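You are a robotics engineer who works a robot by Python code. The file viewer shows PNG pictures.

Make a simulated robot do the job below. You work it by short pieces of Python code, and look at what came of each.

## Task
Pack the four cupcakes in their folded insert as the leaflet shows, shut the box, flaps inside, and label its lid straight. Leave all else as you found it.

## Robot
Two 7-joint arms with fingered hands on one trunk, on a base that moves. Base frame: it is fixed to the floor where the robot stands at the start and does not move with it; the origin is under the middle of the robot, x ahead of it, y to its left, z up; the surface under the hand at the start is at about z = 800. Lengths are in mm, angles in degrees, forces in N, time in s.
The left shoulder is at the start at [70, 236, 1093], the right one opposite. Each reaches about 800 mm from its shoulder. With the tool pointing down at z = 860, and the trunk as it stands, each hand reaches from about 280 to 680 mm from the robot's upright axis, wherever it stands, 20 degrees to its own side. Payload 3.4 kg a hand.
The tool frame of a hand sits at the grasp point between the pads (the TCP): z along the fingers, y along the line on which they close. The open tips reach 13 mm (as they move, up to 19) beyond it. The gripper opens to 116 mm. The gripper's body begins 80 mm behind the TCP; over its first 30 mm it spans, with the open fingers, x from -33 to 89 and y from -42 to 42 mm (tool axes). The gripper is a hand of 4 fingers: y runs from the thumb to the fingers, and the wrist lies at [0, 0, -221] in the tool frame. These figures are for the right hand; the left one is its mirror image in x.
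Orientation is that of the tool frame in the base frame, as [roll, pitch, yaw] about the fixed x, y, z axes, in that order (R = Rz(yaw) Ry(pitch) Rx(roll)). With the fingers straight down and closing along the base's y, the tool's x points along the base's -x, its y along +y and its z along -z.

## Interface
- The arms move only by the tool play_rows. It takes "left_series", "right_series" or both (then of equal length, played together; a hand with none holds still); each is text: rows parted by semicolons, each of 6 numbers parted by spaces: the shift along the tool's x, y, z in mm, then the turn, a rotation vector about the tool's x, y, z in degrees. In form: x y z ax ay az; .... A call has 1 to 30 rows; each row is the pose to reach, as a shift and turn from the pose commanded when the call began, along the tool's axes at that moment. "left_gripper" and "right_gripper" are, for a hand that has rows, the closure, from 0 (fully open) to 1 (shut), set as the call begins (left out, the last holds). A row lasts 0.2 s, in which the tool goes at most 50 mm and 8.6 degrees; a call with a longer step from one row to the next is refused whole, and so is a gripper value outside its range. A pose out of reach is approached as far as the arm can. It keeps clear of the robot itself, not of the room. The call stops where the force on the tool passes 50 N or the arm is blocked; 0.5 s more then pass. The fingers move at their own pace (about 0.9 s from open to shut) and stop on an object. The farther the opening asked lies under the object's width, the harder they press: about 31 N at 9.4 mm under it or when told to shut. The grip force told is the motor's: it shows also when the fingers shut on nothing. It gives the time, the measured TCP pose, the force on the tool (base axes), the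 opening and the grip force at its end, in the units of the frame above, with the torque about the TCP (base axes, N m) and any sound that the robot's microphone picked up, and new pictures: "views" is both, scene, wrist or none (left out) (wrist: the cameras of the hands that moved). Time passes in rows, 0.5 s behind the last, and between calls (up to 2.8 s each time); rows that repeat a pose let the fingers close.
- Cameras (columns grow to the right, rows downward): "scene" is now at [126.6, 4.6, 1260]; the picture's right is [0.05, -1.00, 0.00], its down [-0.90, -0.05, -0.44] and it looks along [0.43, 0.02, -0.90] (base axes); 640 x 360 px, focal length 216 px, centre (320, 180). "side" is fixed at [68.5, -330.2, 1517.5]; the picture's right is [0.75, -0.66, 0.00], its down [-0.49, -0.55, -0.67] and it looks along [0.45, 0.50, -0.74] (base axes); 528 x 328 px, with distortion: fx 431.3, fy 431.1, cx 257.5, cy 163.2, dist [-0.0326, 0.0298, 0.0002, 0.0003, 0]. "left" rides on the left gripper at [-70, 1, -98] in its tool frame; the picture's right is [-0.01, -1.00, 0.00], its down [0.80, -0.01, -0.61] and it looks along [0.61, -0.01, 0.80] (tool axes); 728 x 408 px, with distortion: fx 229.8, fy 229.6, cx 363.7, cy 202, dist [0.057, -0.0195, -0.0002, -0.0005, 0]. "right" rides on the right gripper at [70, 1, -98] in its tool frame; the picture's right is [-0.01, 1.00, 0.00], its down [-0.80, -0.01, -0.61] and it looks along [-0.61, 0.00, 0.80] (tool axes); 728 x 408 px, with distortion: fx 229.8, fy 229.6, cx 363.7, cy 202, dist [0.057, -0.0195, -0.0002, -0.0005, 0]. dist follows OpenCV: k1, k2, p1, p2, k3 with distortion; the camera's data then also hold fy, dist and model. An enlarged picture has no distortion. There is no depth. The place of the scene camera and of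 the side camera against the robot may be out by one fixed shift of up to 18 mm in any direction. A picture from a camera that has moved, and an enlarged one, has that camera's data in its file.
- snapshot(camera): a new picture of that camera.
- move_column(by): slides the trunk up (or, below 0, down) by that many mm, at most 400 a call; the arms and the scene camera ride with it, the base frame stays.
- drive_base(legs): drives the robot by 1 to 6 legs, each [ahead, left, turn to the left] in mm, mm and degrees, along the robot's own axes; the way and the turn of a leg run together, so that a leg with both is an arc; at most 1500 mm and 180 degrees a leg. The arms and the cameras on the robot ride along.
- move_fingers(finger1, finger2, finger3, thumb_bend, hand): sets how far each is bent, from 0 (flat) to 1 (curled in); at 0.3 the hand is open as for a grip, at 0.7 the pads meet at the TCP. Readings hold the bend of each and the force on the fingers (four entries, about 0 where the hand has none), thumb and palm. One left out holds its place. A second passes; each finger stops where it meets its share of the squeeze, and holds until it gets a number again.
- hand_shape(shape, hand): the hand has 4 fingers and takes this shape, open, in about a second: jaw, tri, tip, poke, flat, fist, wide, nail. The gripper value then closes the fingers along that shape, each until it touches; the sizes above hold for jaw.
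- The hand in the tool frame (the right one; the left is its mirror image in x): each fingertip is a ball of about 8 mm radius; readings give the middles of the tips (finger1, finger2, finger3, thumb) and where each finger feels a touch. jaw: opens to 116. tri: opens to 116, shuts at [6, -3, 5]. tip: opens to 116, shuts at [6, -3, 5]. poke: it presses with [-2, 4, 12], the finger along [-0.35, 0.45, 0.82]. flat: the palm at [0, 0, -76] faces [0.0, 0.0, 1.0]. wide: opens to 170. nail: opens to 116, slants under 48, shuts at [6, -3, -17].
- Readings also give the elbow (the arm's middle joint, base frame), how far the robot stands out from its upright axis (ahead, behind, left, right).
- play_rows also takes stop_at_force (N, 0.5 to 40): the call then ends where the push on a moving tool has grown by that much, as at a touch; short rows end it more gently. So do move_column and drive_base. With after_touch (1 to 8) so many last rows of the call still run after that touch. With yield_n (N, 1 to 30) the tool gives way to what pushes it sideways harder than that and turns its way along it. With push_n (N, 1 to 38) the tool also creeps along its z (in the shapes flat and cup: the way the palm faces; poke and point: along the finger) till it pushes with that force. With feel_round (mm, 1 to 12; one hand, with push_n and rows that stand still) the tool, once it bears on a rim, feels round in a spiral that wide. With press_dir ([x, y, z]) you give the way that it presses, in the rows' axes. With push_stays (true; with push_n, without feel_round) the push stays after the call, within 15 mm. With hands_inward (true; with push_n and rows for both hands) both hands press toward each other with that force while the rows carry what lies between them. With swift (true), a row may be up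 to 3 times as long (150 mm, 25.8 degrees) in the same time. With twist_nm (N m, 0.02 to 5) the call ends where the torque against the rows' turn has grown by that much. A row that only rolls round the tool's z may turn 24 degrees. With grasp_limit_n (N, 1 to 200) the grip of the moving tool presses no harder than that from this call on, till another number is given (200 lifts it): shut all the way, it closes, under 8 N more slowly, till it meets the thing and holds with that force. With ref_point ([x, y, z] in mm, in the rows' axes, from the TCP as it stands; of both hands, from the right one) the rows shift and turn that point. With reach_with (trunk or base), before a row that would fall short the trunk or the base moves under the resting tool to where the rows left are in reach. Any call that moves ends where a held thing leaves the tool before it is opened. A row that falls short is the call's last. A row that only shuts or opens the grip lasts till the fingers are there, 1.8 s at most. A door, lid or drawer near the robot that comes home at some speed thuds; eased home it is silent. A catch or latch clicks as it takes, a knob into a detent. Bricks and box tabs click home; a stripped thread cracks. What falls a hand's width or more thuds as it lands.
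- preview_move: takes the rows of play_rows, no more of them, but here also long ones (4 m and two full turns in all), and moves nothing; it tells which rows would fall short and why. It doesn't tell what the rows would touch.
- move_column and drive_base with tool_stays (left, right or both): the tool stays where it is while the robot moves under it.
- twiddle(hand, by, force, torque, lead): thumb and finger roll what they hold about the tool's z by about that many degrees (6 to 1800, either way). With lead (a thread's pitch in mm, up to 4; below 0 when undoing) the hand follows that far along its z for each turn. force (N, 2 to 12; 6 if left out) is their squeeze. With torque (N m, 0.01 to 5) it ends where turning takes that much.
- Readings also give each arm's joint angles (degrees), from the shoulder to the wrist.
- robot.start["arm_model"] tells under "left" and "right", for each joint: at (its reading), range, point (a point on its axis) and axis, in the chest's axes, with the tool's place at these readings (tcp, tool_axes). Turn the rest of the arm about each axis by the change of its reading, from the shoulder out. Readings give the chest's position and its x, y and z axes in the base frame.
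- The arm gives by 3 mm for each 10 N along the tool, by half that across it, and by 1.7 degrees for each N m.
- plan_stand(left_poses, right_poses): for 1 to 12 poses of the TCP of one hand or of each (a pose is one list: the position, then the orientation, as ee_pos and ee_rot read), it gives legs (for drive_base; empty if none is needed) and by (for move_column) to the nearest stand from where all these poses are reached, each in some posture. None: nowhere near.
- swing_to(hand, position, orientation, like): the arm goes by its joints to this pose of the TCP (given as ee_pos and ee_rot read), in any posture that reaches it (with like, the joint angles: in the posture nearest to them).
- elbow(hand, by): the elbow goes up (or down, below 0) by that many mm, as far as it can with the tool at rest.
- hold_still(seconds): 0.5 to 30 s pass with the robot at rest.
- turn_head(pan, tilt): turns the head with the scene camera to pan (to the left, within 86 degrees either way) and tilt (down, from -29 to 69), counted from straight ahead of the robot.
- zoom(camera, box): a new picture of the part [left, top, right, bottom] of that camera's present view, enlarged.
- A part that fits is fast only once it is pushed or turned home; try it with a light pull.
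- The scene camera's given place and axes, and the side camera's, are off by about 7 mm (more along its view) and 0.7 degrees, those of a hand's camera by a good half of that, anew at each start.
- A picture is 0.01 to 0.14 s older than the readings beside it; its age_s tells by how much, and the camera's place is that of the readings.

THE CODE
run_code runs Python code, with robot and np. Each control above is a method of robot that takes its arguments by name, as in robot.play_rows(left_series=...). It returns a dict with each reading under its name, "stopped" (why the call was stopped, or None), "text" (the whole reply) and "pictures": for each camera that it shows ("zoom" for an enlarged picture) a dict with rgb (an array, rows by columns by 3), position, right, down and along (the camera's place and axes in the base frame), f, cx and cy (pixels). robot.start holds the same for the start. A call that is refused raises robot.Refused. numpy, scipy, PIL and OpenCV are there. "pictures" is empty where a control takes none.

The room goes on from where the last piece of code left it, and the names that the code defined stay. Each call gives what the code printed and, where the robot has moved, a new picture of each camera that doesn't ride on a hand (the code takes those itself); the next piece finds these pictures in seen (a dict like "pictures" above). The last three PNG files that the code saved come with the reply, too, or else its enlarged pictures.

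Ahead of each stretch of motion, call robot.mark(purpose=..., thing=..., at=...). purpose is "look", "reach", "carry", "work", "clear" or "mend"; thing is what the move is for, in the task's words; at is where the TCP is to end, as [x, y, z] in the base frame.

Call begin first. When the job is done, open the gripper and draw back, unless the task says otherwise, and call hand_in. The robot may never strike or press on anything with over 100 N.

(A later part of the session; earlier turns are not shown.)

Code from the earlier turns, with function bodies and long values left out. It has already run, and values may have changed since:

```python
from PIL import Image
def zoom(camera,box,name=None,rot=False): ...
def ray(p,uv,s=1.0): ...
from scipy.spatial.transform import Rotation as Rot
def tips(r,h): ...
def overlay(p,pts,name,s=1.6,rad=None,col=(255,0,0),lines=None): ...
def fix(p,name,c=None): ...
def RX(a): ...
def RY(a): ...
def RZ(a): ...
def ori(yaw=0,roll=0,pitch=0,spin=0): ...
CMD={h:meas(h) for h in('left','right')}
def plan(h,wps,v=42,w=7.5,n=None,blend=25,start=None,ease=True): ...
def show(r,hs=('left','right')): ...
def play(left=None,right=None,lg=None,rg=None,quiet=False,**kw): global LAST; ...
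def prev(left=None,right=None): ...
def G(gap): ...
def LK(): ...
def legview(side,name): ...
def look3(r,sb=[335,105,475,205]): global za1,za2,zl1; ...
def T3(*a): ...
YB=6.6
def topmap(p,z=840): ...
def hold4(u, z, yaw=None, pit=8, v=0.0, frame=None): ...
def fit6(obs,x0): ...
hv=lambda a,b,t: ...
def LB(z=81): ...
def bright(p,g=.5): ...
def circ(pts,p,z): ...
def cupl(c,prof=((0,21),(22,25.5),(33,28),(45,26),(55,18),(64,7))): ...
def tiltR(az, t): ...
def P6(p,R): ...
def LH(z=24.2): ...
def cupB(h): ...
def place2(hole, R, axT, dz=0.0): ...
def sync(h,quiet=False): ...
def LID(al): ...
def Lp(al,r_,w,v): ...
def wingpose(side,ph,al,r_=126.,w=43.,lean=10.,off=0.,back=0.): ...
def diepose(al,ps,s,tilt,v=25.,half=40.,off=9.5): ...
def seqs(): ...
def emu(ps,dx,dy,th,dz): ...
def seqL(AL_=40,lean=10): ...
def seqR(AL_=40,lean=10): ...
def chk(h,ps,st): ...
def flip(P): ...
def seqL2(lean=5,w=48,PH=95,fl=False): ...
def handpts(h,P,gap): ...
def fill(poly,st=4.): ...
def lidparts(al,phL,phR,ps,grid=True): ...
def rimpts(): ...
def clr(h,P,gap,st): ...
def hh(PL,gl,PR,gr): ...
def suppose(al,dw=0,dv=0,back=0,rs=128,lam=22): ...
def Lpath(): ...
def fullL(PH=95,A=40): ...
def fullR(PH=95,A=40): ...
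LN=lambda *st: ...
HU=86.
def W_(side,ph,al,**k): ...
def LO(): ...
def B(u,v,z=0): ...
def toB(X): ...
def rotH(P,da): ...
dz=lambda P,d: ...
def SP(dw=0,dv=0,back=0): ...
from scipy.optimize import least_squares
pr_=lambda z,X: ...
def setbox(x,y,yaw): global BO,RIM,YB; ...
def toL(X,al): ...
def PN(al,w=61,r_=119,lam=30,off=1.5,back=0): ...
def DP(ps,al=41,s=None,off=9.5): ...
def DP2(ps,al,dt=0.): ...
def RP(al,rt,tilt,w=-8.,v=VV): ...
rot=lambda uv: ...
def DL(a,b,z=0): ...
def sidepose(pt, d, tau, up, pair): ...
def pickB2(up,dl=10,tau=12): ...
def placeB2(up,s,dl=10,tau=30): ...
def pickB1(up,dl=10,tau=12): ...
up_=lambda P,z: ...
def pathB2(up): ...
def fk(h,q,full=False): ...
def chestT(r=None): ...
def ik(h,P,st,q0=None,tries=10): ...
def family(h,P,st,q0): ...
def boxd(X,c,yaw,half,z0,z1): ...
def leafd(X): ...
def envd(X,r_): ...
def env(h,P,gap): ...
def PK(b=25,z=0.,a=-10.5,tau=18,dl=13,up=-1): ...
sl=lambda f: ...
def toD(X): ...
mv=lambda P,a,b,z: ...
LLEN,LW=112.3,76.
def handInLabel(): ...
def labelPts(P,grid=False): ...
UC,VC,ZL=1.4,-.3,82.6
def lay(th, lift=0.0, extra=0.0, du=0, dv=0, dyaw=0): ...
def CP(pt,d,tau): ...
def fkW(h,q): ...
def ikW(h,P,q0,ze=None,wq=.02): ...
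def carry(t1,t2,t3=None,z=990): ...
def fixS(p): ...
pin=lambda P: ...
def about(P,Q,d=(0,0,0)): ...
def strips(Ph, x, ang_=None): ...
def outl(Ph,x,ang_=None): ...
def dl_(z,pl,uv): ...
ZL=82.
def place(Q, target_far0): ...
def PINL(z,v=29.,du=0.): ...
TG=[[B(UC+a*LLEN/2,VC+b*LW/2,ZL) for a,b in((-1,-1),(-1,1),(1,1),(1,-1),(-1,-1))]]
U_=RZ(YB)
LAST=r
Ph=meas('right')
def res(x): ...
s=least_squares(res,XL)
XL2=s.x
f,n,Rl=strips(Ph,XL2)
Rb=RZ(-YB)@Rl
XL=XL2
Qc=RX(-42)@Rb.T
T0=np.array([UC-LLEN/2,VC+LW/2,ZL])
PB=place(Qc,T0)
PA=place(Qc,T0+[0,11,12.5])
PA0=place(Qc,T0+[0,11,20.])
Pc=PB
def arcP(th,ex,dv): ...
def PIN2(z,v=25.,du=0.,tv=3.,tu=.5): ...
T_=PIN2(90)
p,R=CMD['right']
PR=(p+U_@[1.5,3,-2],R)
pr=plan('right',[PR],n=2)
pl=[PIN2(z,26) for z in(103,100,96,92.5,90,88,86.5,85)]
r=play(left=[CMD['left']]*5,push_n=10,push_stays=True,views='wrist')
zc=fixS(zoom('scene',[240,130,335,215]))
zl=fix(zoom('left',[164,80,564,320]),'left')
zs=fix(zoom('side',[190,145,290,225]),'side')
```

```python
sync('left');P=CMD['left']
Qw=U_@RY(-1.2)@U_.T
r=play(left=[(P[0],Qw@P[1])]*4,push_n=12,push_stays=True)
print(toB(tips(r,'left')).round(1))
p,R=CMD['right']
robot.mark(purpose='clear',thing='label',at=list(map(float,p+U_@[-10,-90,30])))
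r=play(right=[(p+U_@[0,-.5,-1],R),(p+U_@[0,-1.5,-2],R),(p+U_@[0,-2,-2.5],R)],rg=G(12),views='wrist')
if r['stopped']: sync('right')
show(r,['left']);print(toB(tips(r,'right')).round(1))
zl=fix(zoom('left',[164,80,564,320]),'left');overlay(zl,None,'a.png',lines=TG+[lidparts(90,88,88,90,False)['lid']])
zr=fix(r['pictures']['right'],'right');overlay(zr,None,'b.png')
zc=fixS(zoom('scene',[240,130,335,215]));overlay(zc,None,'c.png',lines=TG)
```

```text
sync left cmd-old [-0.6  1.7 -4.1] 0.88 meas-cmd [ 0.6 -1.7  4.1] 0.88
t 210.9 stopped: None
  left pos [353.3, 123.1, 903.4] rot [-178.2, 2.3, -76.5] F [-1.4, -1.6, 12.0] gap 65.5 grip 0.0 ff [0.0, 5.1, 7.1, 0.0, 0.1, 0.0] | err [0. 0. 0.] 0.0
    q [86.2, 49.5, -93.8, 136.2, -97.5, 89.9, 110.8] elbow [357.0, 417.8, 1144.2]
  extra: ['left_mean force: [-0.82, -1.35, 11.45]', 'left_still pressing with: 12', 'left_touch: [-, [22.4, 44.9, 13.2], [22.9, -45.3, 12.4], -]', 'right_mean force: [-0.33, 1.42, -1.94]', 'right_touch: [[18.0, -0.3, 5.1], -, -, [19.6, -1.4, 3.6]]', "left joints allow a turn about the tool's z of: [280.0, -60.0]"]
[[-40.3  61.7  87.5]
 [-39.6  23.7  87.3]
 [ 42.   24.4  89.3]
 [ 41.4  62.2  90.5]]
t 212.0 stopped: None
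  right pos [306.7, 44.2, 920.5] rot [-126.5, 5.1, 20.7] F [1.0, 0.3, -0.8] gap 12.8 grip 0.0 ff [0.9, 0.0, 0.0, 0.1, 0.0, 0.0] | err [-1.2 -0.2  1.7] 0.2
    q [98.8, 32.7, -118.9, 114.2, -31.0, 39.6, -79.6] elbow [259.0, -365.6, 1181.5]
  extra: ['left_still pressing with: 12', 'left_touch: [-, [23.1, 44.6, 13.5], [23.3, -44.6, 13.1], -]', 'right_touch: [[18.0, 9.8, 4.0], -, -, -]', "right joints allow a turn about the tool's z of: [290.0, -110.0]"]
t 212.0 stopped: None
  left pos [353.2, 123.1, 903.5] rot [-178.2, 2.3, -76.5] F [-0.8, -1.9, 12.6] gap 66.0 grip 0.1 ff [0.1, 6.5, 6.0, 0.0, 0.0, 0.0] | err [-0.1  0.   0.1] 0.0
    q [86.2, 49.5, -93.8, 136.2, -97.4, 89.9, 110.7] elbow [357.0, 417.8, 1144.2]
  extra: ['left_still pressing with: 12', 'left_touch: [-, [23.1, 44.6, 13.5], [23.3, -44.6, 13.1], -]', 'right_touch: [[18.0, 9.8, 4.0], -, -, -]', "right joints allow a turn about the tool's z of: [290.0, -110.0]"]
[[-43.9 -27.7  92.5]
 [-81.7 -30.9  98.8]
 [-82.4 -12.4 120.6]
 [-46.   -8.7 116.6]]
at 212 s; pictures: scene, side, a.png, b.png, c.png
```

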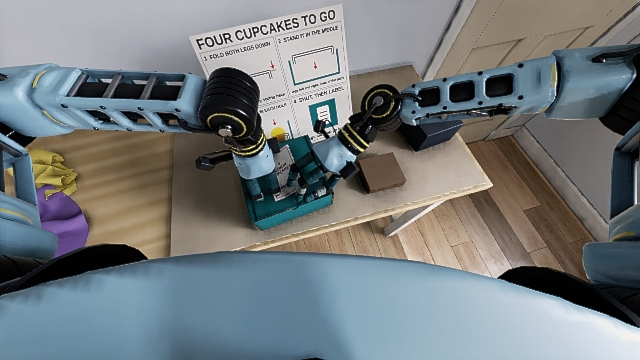

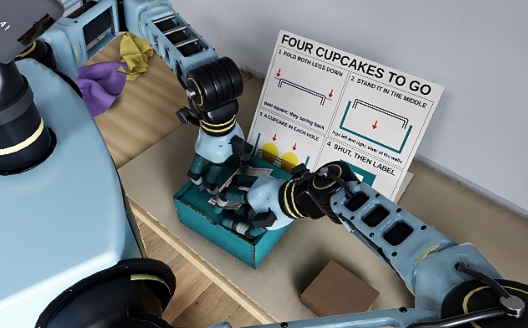

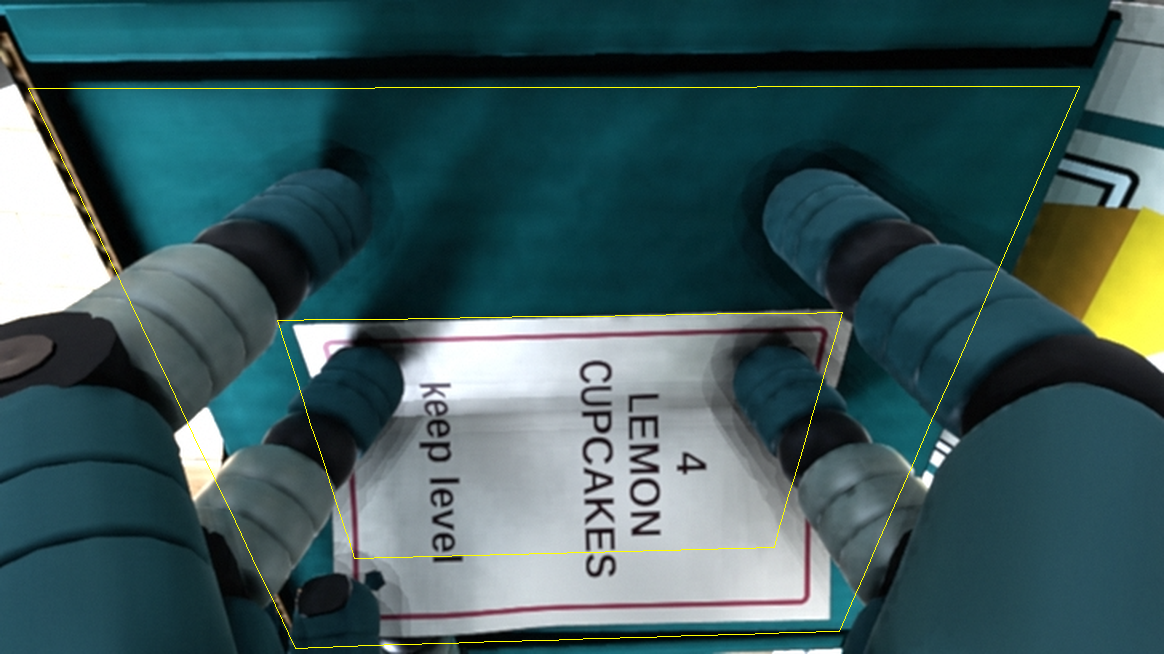

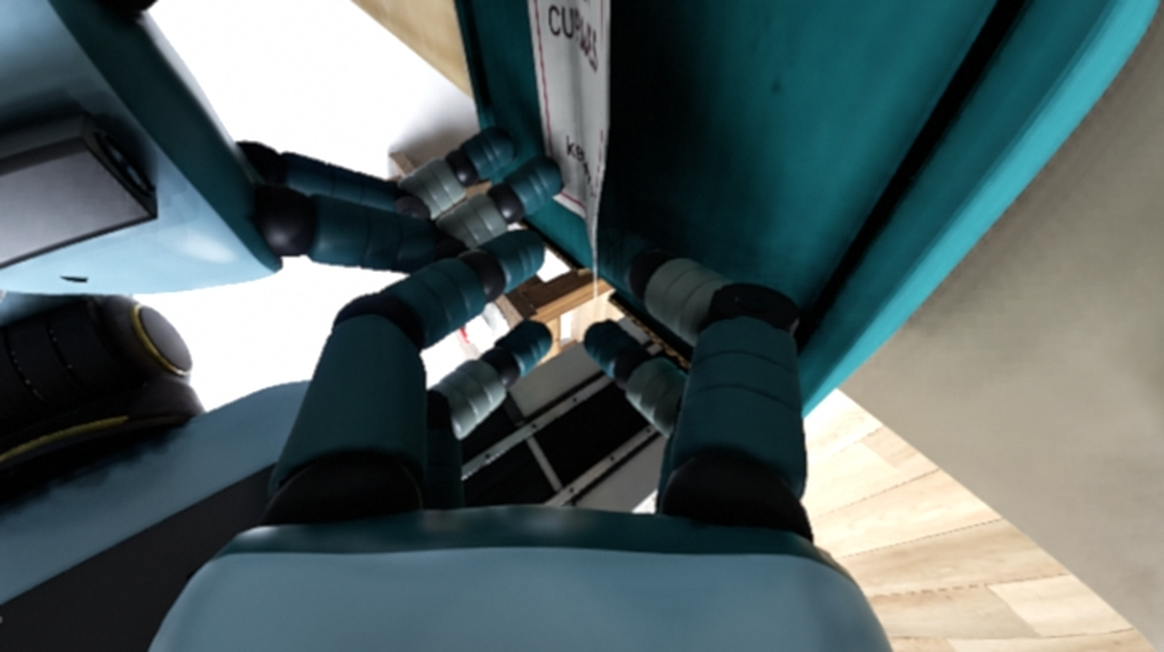

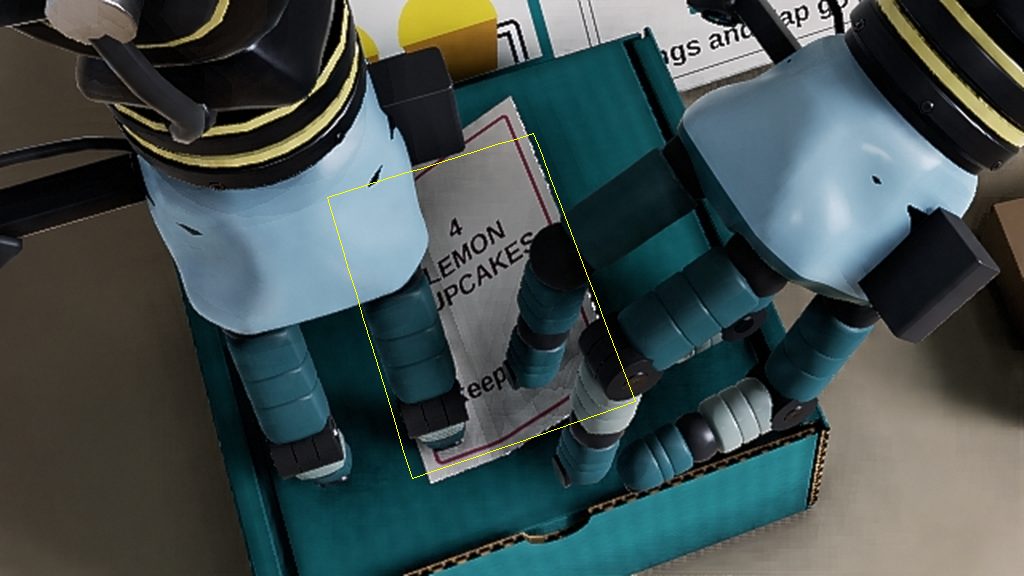

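```python
p,R=CMD['right']
pr=[(p+U_@[0,-a,z],R) for a,z in((3,0),(7,0),(12,0),(17,0),(22,.5))]
r=play(right=pr,stop_at_force=7,views='wrist')
if r['stopped']: sync('right')
show(r,['left']);print(toB(tips(r,'right')).round(1))
zl=fix(zoom('left',[164,80,564,320]),'left');overlay(zl,None,'a.png',lines=TG+[lidparts(90,88,88,90,False)['lid']])
zr=fix(r['pictures']['right'],'right');overlay(zr,None,'b.png')
zc=fixS(zoom('scene',[240,130,335,215]));overlay(zc,None,'c.png',lines=TG)
```

```text
t 213.6 stopped: stopped in row 5 (right hand): the force on the tool changed by as much as was asked; the commanded pose now lies on the row's line, as far along as the tool got
  right pos [310.2, 32.5, 918.6] rot [-126.7, 5.2, 20.8] F [0.9, -1.2, 0.4] gap 11.6 grip 0.1 ff [0.0, 0.1, 0.1, 0.0, 0.0, 0.1] | err [0. 0. 0.] 0.0
    q [98.5, 34.7, -118.8, 114.2, -31.4, 41.3, -80.4] elbow [252.6, -372.0, 1178.9]
  extra: ['left_still pressing with: 12', 'left_touch: [-, [23.0, 44.9, 13.5], [23.1, -45.6, 12.9], -]', "right joints allow a turn about the tool's z of: [290.0, -110.0]", "stopped in row 5 (right hand): the force on the tool changed by as much as was asked; the commanded pose now lies on the row's line, as far along as the tool got"]
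sync right cmd-old [-0.2  1.5  0.3] 0.05 meas-cmd [ 0.2 -1.5 -0.3] 0.05
t 213.6 stopped: stopped in row 5 (right hand): the force on the tool changed by as much as was asked; the commanded pose now lies on the row's line, as far along as the tool got
  left pos [351.1, 123.7, 902.5] rot [-178.4, 2.4, -76.7] F [-1.2, -0.2, 12.4] gap 65.4 grip 0.1 ff [0.0, 7.3, 5.0, 0.0, 0.0, 0.0] | err [-2.2  0.6 -0.9] 0.3
    q [86.2, 49.5, -93.7, 136.2, -97.3, 89.9, 110.7] elbow [357.0, 417.8, 1144.2]
  extra: ['left_still pressing with: 12', 'left_touch: [-, [23.0, 44.9, 13.5], [23.1, -45.6, 12.9], -]', "right joints allow a turn about the tool's z of: [290.0, -110.0]", "stopped in row 5 (right hand): the force on the tool changed by as much as was asked; the commanded pose now lies on the row's line, as far along as the tool got"]
[[-44.1 -37.5  92.6]
 [-81.  -43.2  97. ]
 [-81.7 -24.6 118.7]
 [-45.3 -20.8 114.6]]
at 214 s; pictures: scene, side, a.png, b.png, c.png
```

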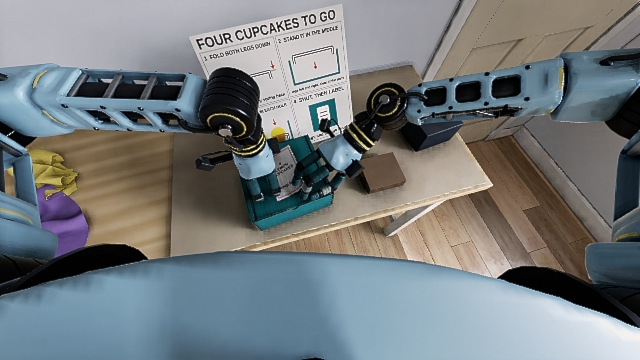

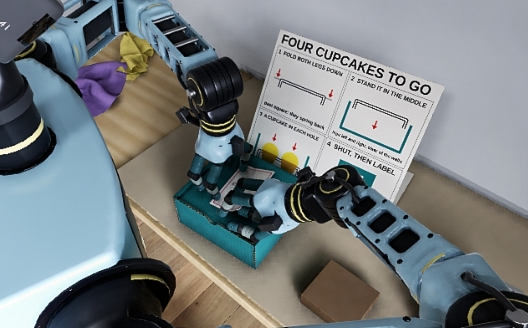

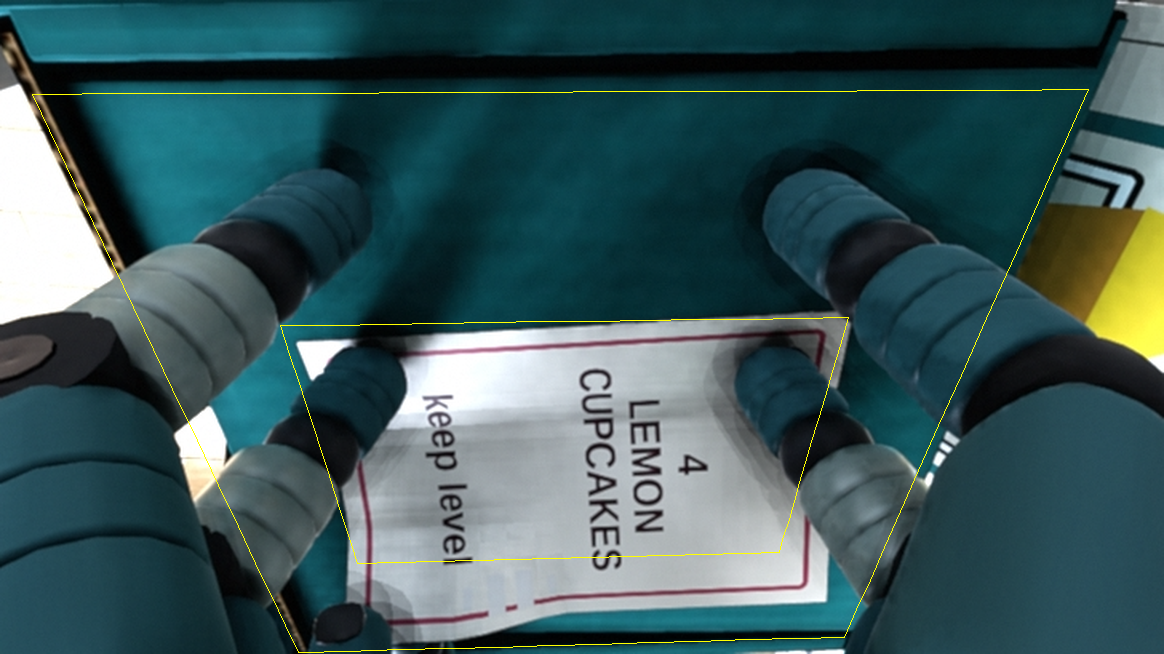

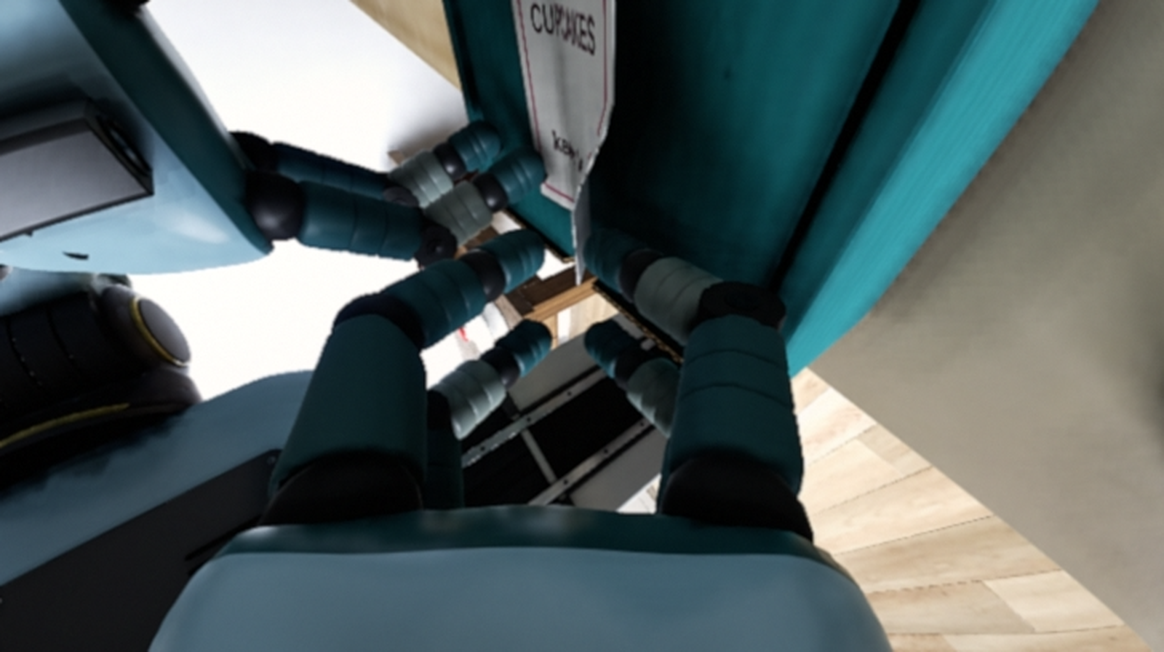

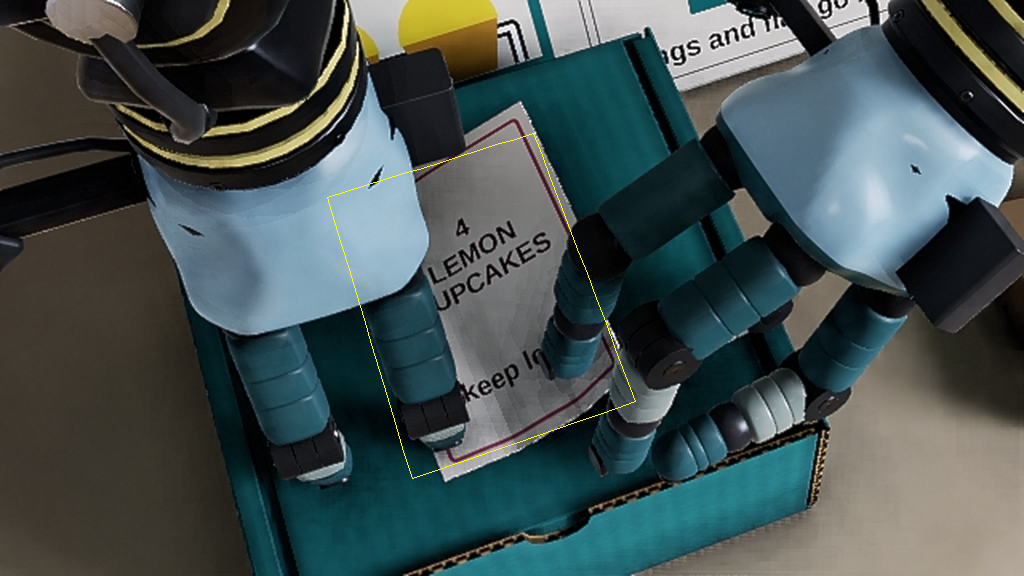

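```python
zr=fix(zoom('right',[300,70,460,210]),'right');Image.fromarray(bright(zr,.6)['rgb'] if isinstance(bright(zr,.6),dict) else bright(zr,.6)).resize((1160,653)).save('a.png')
zs=fix(zoom('side',[205,175,265,225]),'side');overlay(zs,None,'b.png')
zl=fix(zoom('left',[230,220,380,330]),'left');overlay(zl,None,'c.png')
print(LAST['right_bend'],LAST['right_fingertips'],LAST['right_moment'],LAST['text'])
```

```text
[0.66, 0.66, 0.66, 0.66] [[18.9, 14.3, 4.8], [-18.7, 14.1, 3.5], [-19.0, -14.4, 5.3], [17.8, -13.3, 5.0]] [0.04, -0.03, -0.02] time_s: 213.6
left_ee_pos: [351.1, 123.7, 902.5]
left_ee_rot: [-178.4, 2.4, -76.7]
left_contact_force: [-1.2, -0.2, 12.4]
left_still pressing with: 12
left_moment: [-0.3, 0.07, -0.01]
left_finger_gap: 65.4
left_grasp_force: 0.1
left_shape: tri
left_bend: [0.48, 0.48, 0.47, 0.47]
left_finger forces: [0.0, 7.3, 5.0, 0.0, 0.0, 0.0]
left_fingertips: [[-18.4, 41.4, 5.3], [19.2, 41.4, 4.9], [18.8, -40.9, 4.6], [-19.0, -40.3, 4.9]]
left_touch: [-, [23.0, 44.9, 13.5], [23.1, -45.6, 12.9], -]
left_joint angles: [86.2, 49.5, -93.7, 136.2, -97.3, 89.9, 110.7]
left_elbow: [357.0, 417.8, 1144.2]
right_ee_pos: [310.2, 32.5, 918.6]
right_ee_rot: [-126.7, 5.2, 20.8]
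right_contact_force: [0.9, -1.2, 0.4]
right_moment: [0.04, -0.03, -0.02]
right_finger_gap: 11.6
right_grasp_force: 0.1
right_shape: jaw
right_bend: [0.66, 0.66, 0.66, 0.66]
right_finger forces: [0.0, 0.1, 0.1, 0.0, 0.0, 0.1]
right_fingertips: [[18.9, 14.3, 4.8], [-18.7, 14.1, 3.5], [-19.0, -14.4, 5.3], [17.8, -13.3, 5.0]]
right_joint angles: [98.5, 34.7, -118.8, 114.2, -31.4, 41.3, -80.4]
right_elbow: [252.6, -372.0, 1178.9]
right joints allow a turn about the tool's z of: [290.0, -110.0]
trunk travel left (down, up): [-664.0, 276.0]
robot x, y, heading: [13.5, 43.7, -10.2]
stands out: [451.0, 263.0, 488.0, 442.0]
chest position: [18.3, 47.2, 1156.8]
chest axes: [[0.9838, -0.1794, -0.0016], [0.1794, 0.9838, 0.0001], [0.0015, -0.0004, 1.0]]
head pan, tilt: [3.0, 64.0]
stopped in row 5 (right hand): the force on the tool changed by as much as was asked; the commanded pose now lies on the row's line, as far along as the tool got
at 214 s; pictures: a.png, b.png, c.png
```

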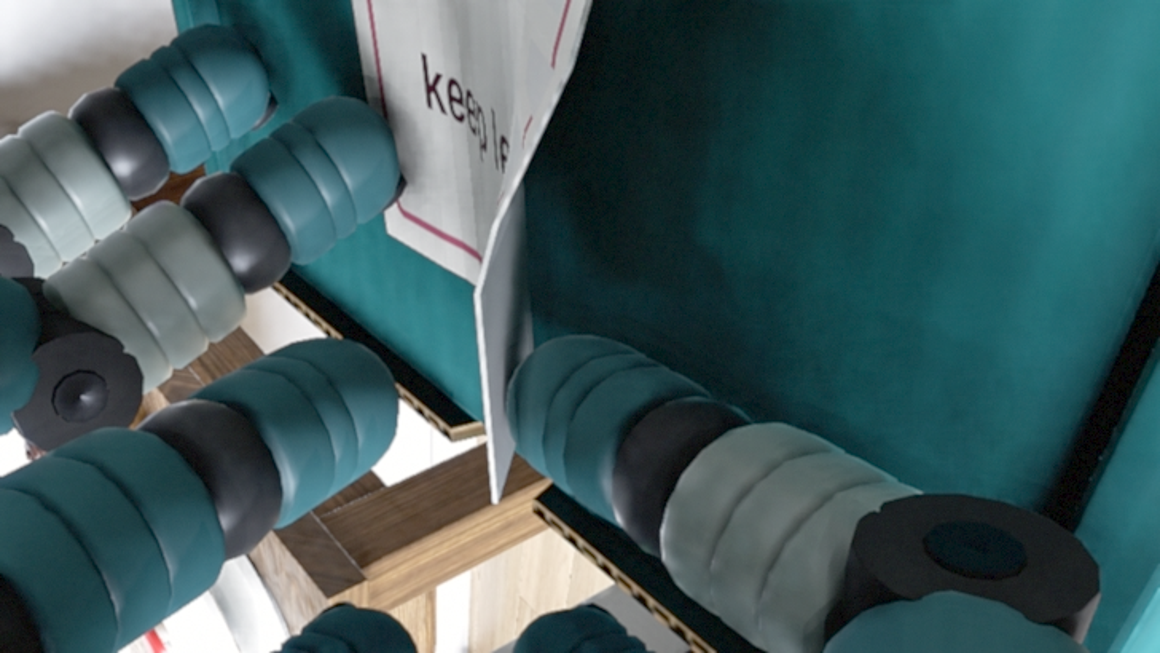

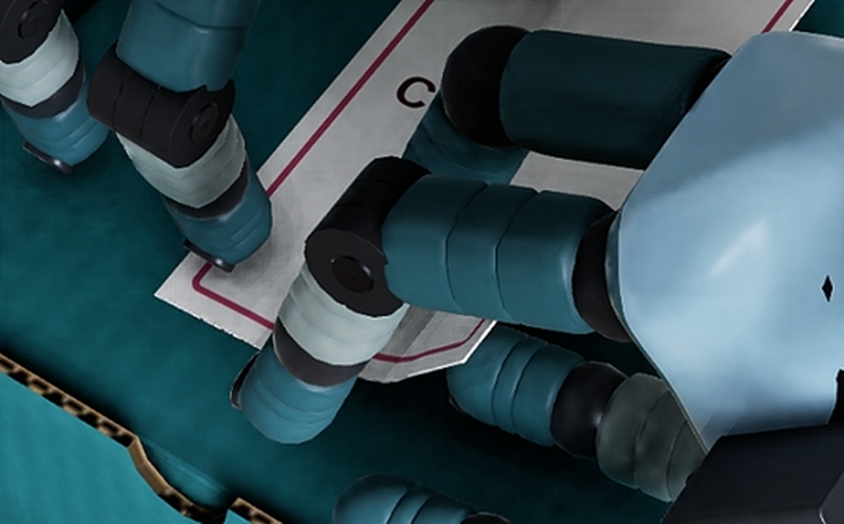

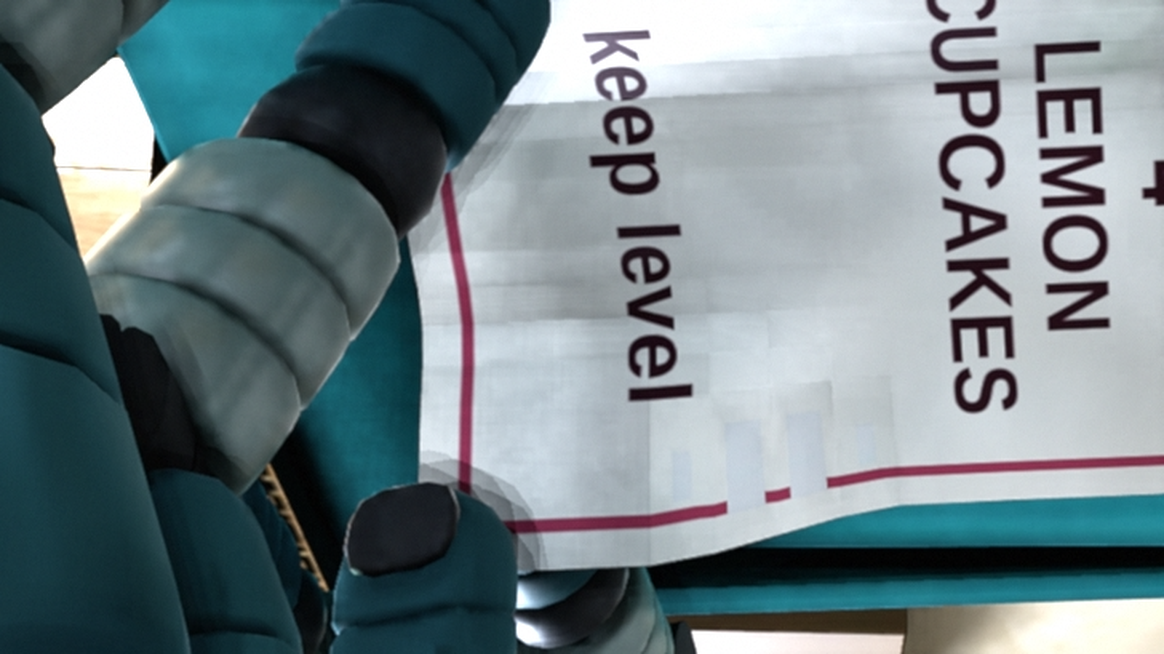

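```python
p,R=CMD['right']
pr=[(p+U_@[0,-a,z],R) for a,z in((4,0),(9,0),(15,.5),(21,1.5))]
r=play(right=pr,stop_at_force=4,views='wrist')
if r['stopped']: sync('right')
show(r,['left']);print(toB(tips(r,'right')).round(1))
zl=fix(zoom('left',[164,80,564,320]),'left');overlay(zl,None,'a.png',lines=TG+[lidparts(90,88,88,90,False)['lid']])
zr=fix(r['pictures']['right'],'right');overlay(zr,None,'b.png')
zc=fixS(zoom('scene',[240,130,335,215]));overlay(zc,None,'c.png',lines=TG)
```

```text
t 216.0 stopped: None
  right pos [313.4, 13.4, 919.6] rot [-126.7, 5.2, 20.8] F [-0.2, -0.4, -0.1] gap 11.6 grip 0.1 ff [0.0, 0.0, 0.1, 0.1, 0.0, 0.1] | err [-1.5 -0.2 -0.8] 0.0
    q [98.6, 38.1, -118.8, 113.9, -31.7, 44.4, -82.0] elbow [242.4, -385.0, 1178.3]
  extra: ['left_still pressing with: 12', 'left_touch: [-, [22.6, 45.2, 12.6], [22.1, -44.7, 12.3], -]', "right joints allow a turn about the tool's z of: [290.0, -110.0]"]
t 216.0 stopped: None
  left pos [351.3, 123.7, 902.6] rot [-178.6, 2.4, -76.5] F [0.2, 0.4, 11.0] gap 65.8 grip 0.0 ff [0.0, 8.7, 3.5, 0.0, 0.0, 0.1] | err [-2.   0.6 -0.8] 0.4
    q [86.2, 49.6, -93.7, 136.1, -97.1, 89.9, 110.6] elbow [353.0, 418.1, 1145.5]
  extra: ['left_still pressing with: 12', 'left_touch: [-, [22.6, 45.2, 12.6], [22.1, -44.7, 12.3], -]', "right joints allow a turn about the tool's z of: [290.0, -110.0]"]
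[[-45.4 -56.8  93.6]
 [-82.3 -62.5  98. ]
 [-83.  -43.9 119.7]
 [-46.6 -40.2 115.6]]
at 216 s; pictures: scene, side, a.png, b.png, c.png
```

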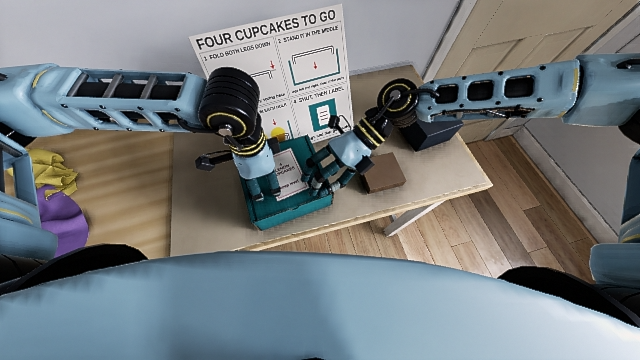

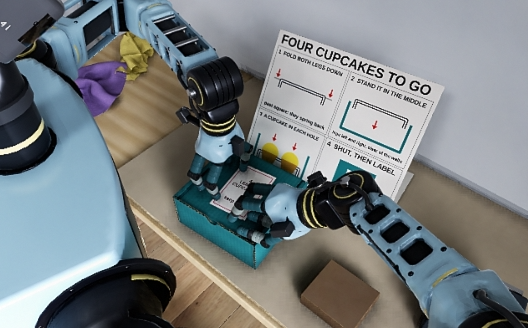

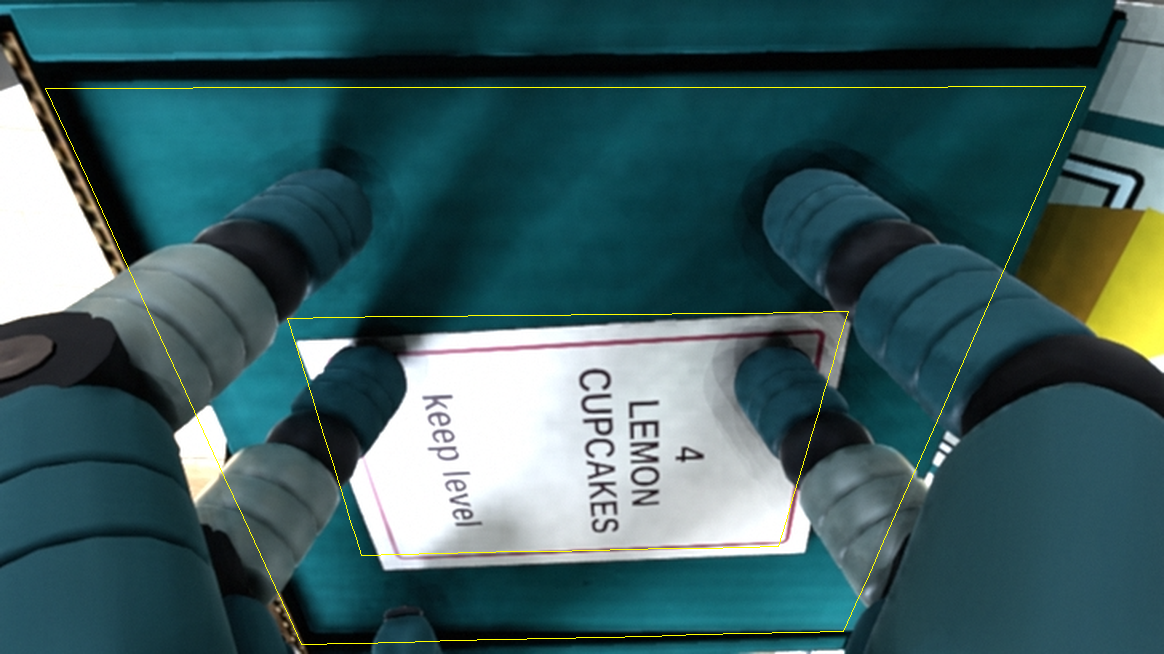

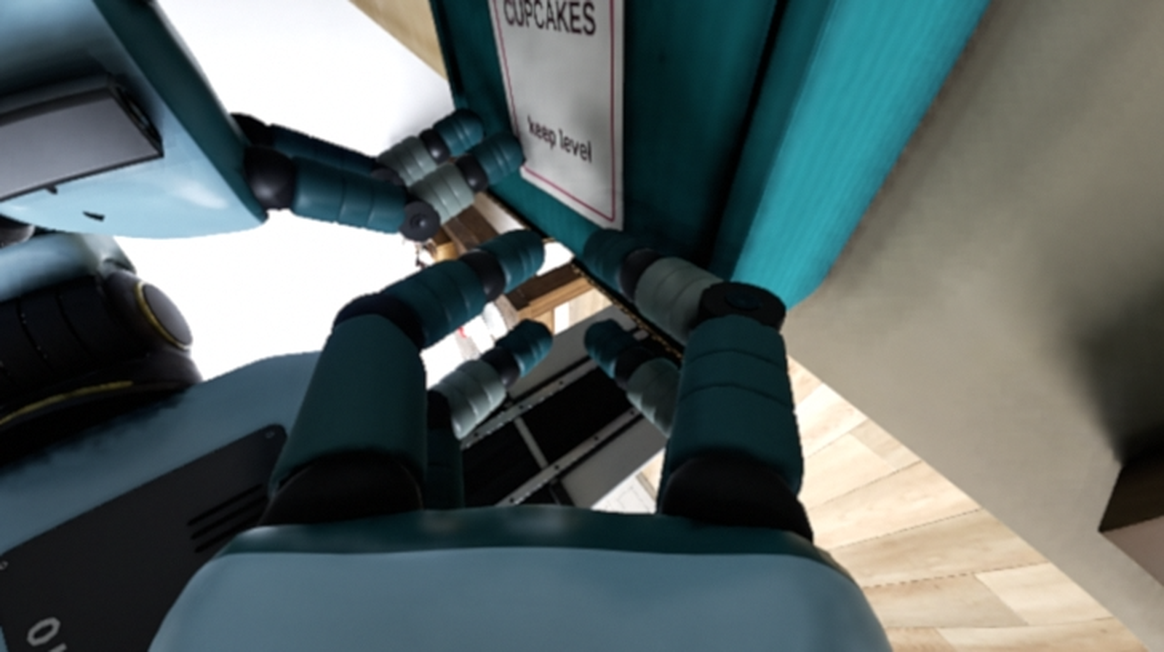

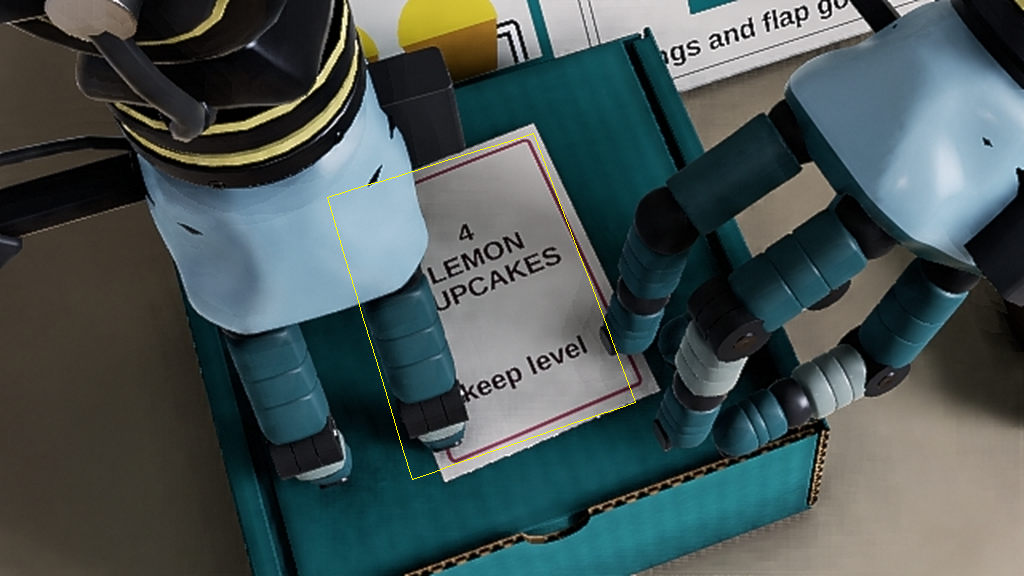

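```python
def labAngle(z,lab,lid):
    # both edges are taken to the lid's plane (sunk 1.7 deg)
    o=B(HU,0,82.5);n=RZ(YB)@RY(-1.7)@np.array([0,0,1.])
    def hit(uv): c,d=ray(z,uv,1.6);return toB(c+d*((o-c)@n)/(d@n))[0]
    a=[hit(x) for x in lab];b=[hit(x) for x in lid];an=lambda q:np.degrees(np.arctan2(q[1][1]-q[0][1],q[1][0]-q[0][0]))
    return round(an(a)-an(b),2),np.round(a,1).tolist(),np.round(b,1).tolist()
print(labAngle(zl,[(296,341),(852,313)],[(120,80),(1090,66)]))
sync('left');P=CMD['left'];piv=tips(LAST,'left')[2]
def yawL(w,dv): Q=RZ(w);return (piv+Q@(P[0]-piv)+U_@[0,dv,0],Q@P[1])
robot.mark(purpose='mend',thing='label',at=list(map(float,yawL(-3.4,1)[0])))
r=play(left=[yawL(-3.4*f,1.*f) for f in(.15,.4,.65,.85,1,1)],push_n=11,push_stays=True,views='wrist')
print(toB(tips(r,'left')).round(1),r['left_moment'])
zl=fix(zoom('left',[164,80,564,320]),'left');overlay(zl,None,'a.png')
zc=fixS(zoom('scene',[240,130,335,215]));overlay(zc,None,'c.png',lines=TG+LO()[1:2])
```

```text
(np.float64(2.75), [[-56.3, 29.4, 78.3], [58.6, 37.2, 81.7]], [[-71.8, 81.7, 77.8], [84.9, 84.8, 82.5]])
sync left cmd-old [-0.5  1.9 -4.5] 0.72 meas-cmd [-1.5 -1.3  3.7] 0.7
t 217.5 stopped: None
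  left pos [353.2, 126.2, 902.9] rot [-178.1, 2.3, -79.6] F [0.1, -3.4, 10.8] gap 65.6 grip 0.1 ff [0.0, 6.2, 5.3, 0.0, 0.0, 0.0] | err [0. 0. 0.] 0.0
    q [86.3, 50.3, -93.9, 136.8, -97.8, 89.8, 107.4] elbow [351.3, 420.8, 1144.4]
  extra: ['left_still pressing with: 11', 'left_touch: [-, [23.4, 45.7, 12.4], [22.9, -45.5, 13.0], -]', "left joints allow a turn about the tool's z of: [280.0, -60.0]"]
[[-38.6  66.9  87. ]
 [-42.2  28.7  86.7]
 [ 41.6  25.3  88.9]
 [ 43.   63.   90.1]] [-0.32, 0.01, 0.07]
at 217 s; pictures: scene, side, a.png, c.png
```

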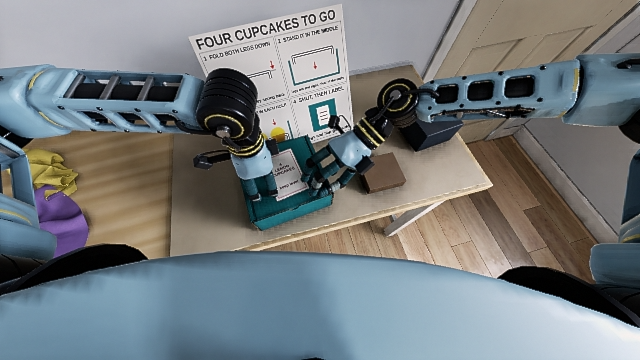

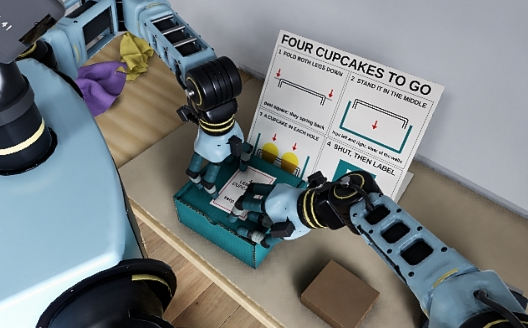

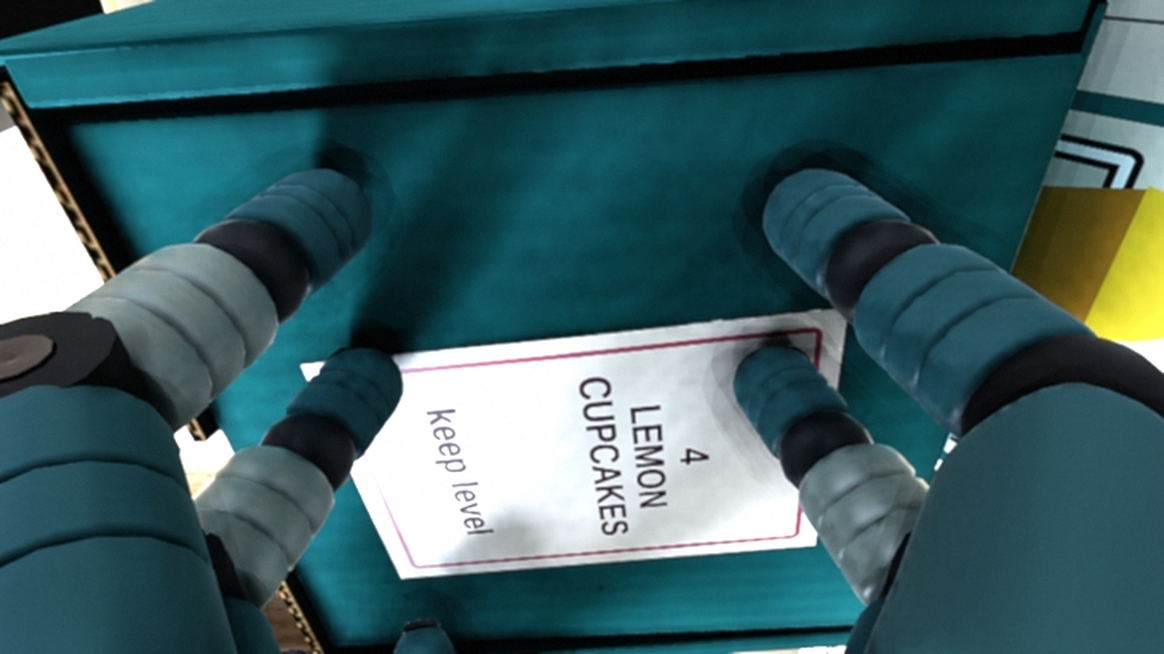

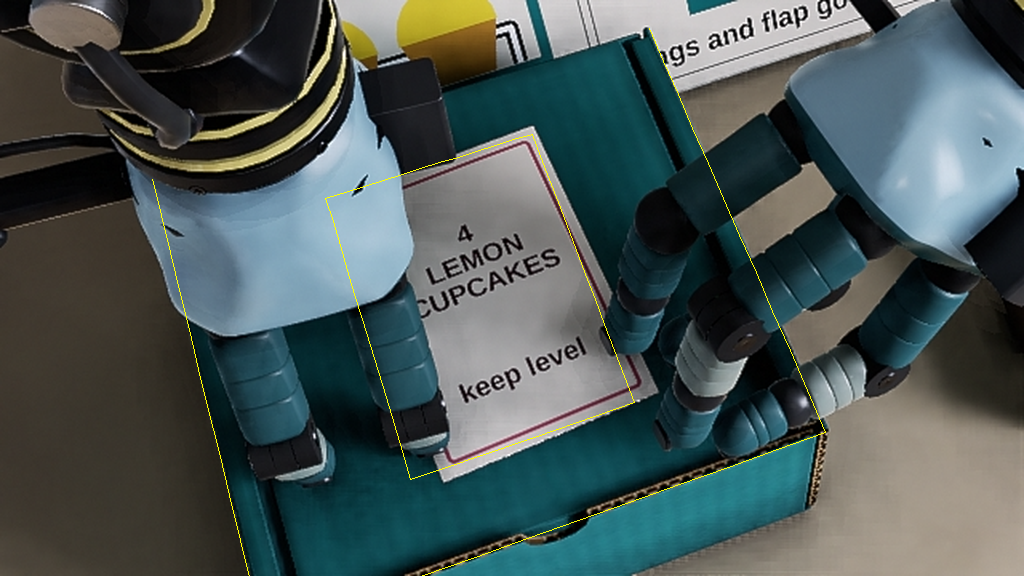

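```python
sync('left');pL,RL_=CMD['left'];p,R=CMD['right']
goalR=(p+U_@[-25,-125,55],R);goalL=PINL(ZL+8+30,v=40)
robot.mark(purpose='clear',thing='label',at=list(map(float,goalR[0])))
pr=plan('right',[(p+U_@[0,-25,14],R,10),goalR],n=6);pl=plan('left',[(pL+[0,0,14],RL_,5),goalL],n=6)
prev(left=pl,right=pr)
r=play(left=pl,right=pr,lg=G(72))
if r['stopped']: sync('left');sync('right')
zl=fix(zoom('left',[164,80,564,320]),'left');overlay(zl,None,'a.png')
zc=fixS(zoom('scene',[240,130,335,215]));overlay(zc,None,'b.png')
zs=fix(zoom('side',[170,140,315,250]),'side');overlay(zs,None,'c.png')
```

```text
sync left cmd-old [ 0.2  2.2 -4.4] 0.78 meas-cmd [-0.2 -2.2  4.4] 0.78
every row is in reach
left fingertips at the last pose, as now bent (base frame): [[305.0, 147.0, 930.0], [313.0, 110.0, 931.0], [394.0, 129.0, 930.0], [385.0, 166.0, 930.0]]
right fingertips at the last pose, as now bent (base frame): [[338.0, -112.0, 959.0], [303.0, -126.0, 963.0], [299.0, -109.0, 985.0], [333.0, -96.0, 982.0]]
t 219.1 stopped: None
  left pos [350.4, 137.3, 934.7] rot [179.7, -0.1, -76.3] F [0.3, 0.2, -0.2] gap 72.0 grip 0.1 ff [0.1, 0.1, 0.0, 0.0, 0.0, 0.0] | err [ 0.4 -1.4 -0.3] 0.4
    q [88.4, 56.1, -89.0, 139.2, -90.7, 90.2, 107.0] elbow [335.2, 443.8, 1153.3]
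  right pos [321.4, -115.4, 974.7] rot [-126.6, 5.1, 20.7] F [-0.9, -0.3, -0.2] gap 11.6 grip 0.1 ff [0.1, 0.1, 0.1, 0.0, 0.0, 0.1] | err [ 1.8 -1.6 -0.7] 0.2
    q [106.6, 60.4, -118.7, 114.3, -31.7, 67.1, -87.4] elbow [155.6, -446.2, 1191.8]
  extra: ["left joints allow a turn about the tool's z of: [280.0, -60.0]", "right joints allow a turn about the tool's z of: [270.0, -90.0]"]
at 219 s; pictures: scene, side, a.png, b.png, c.png
```

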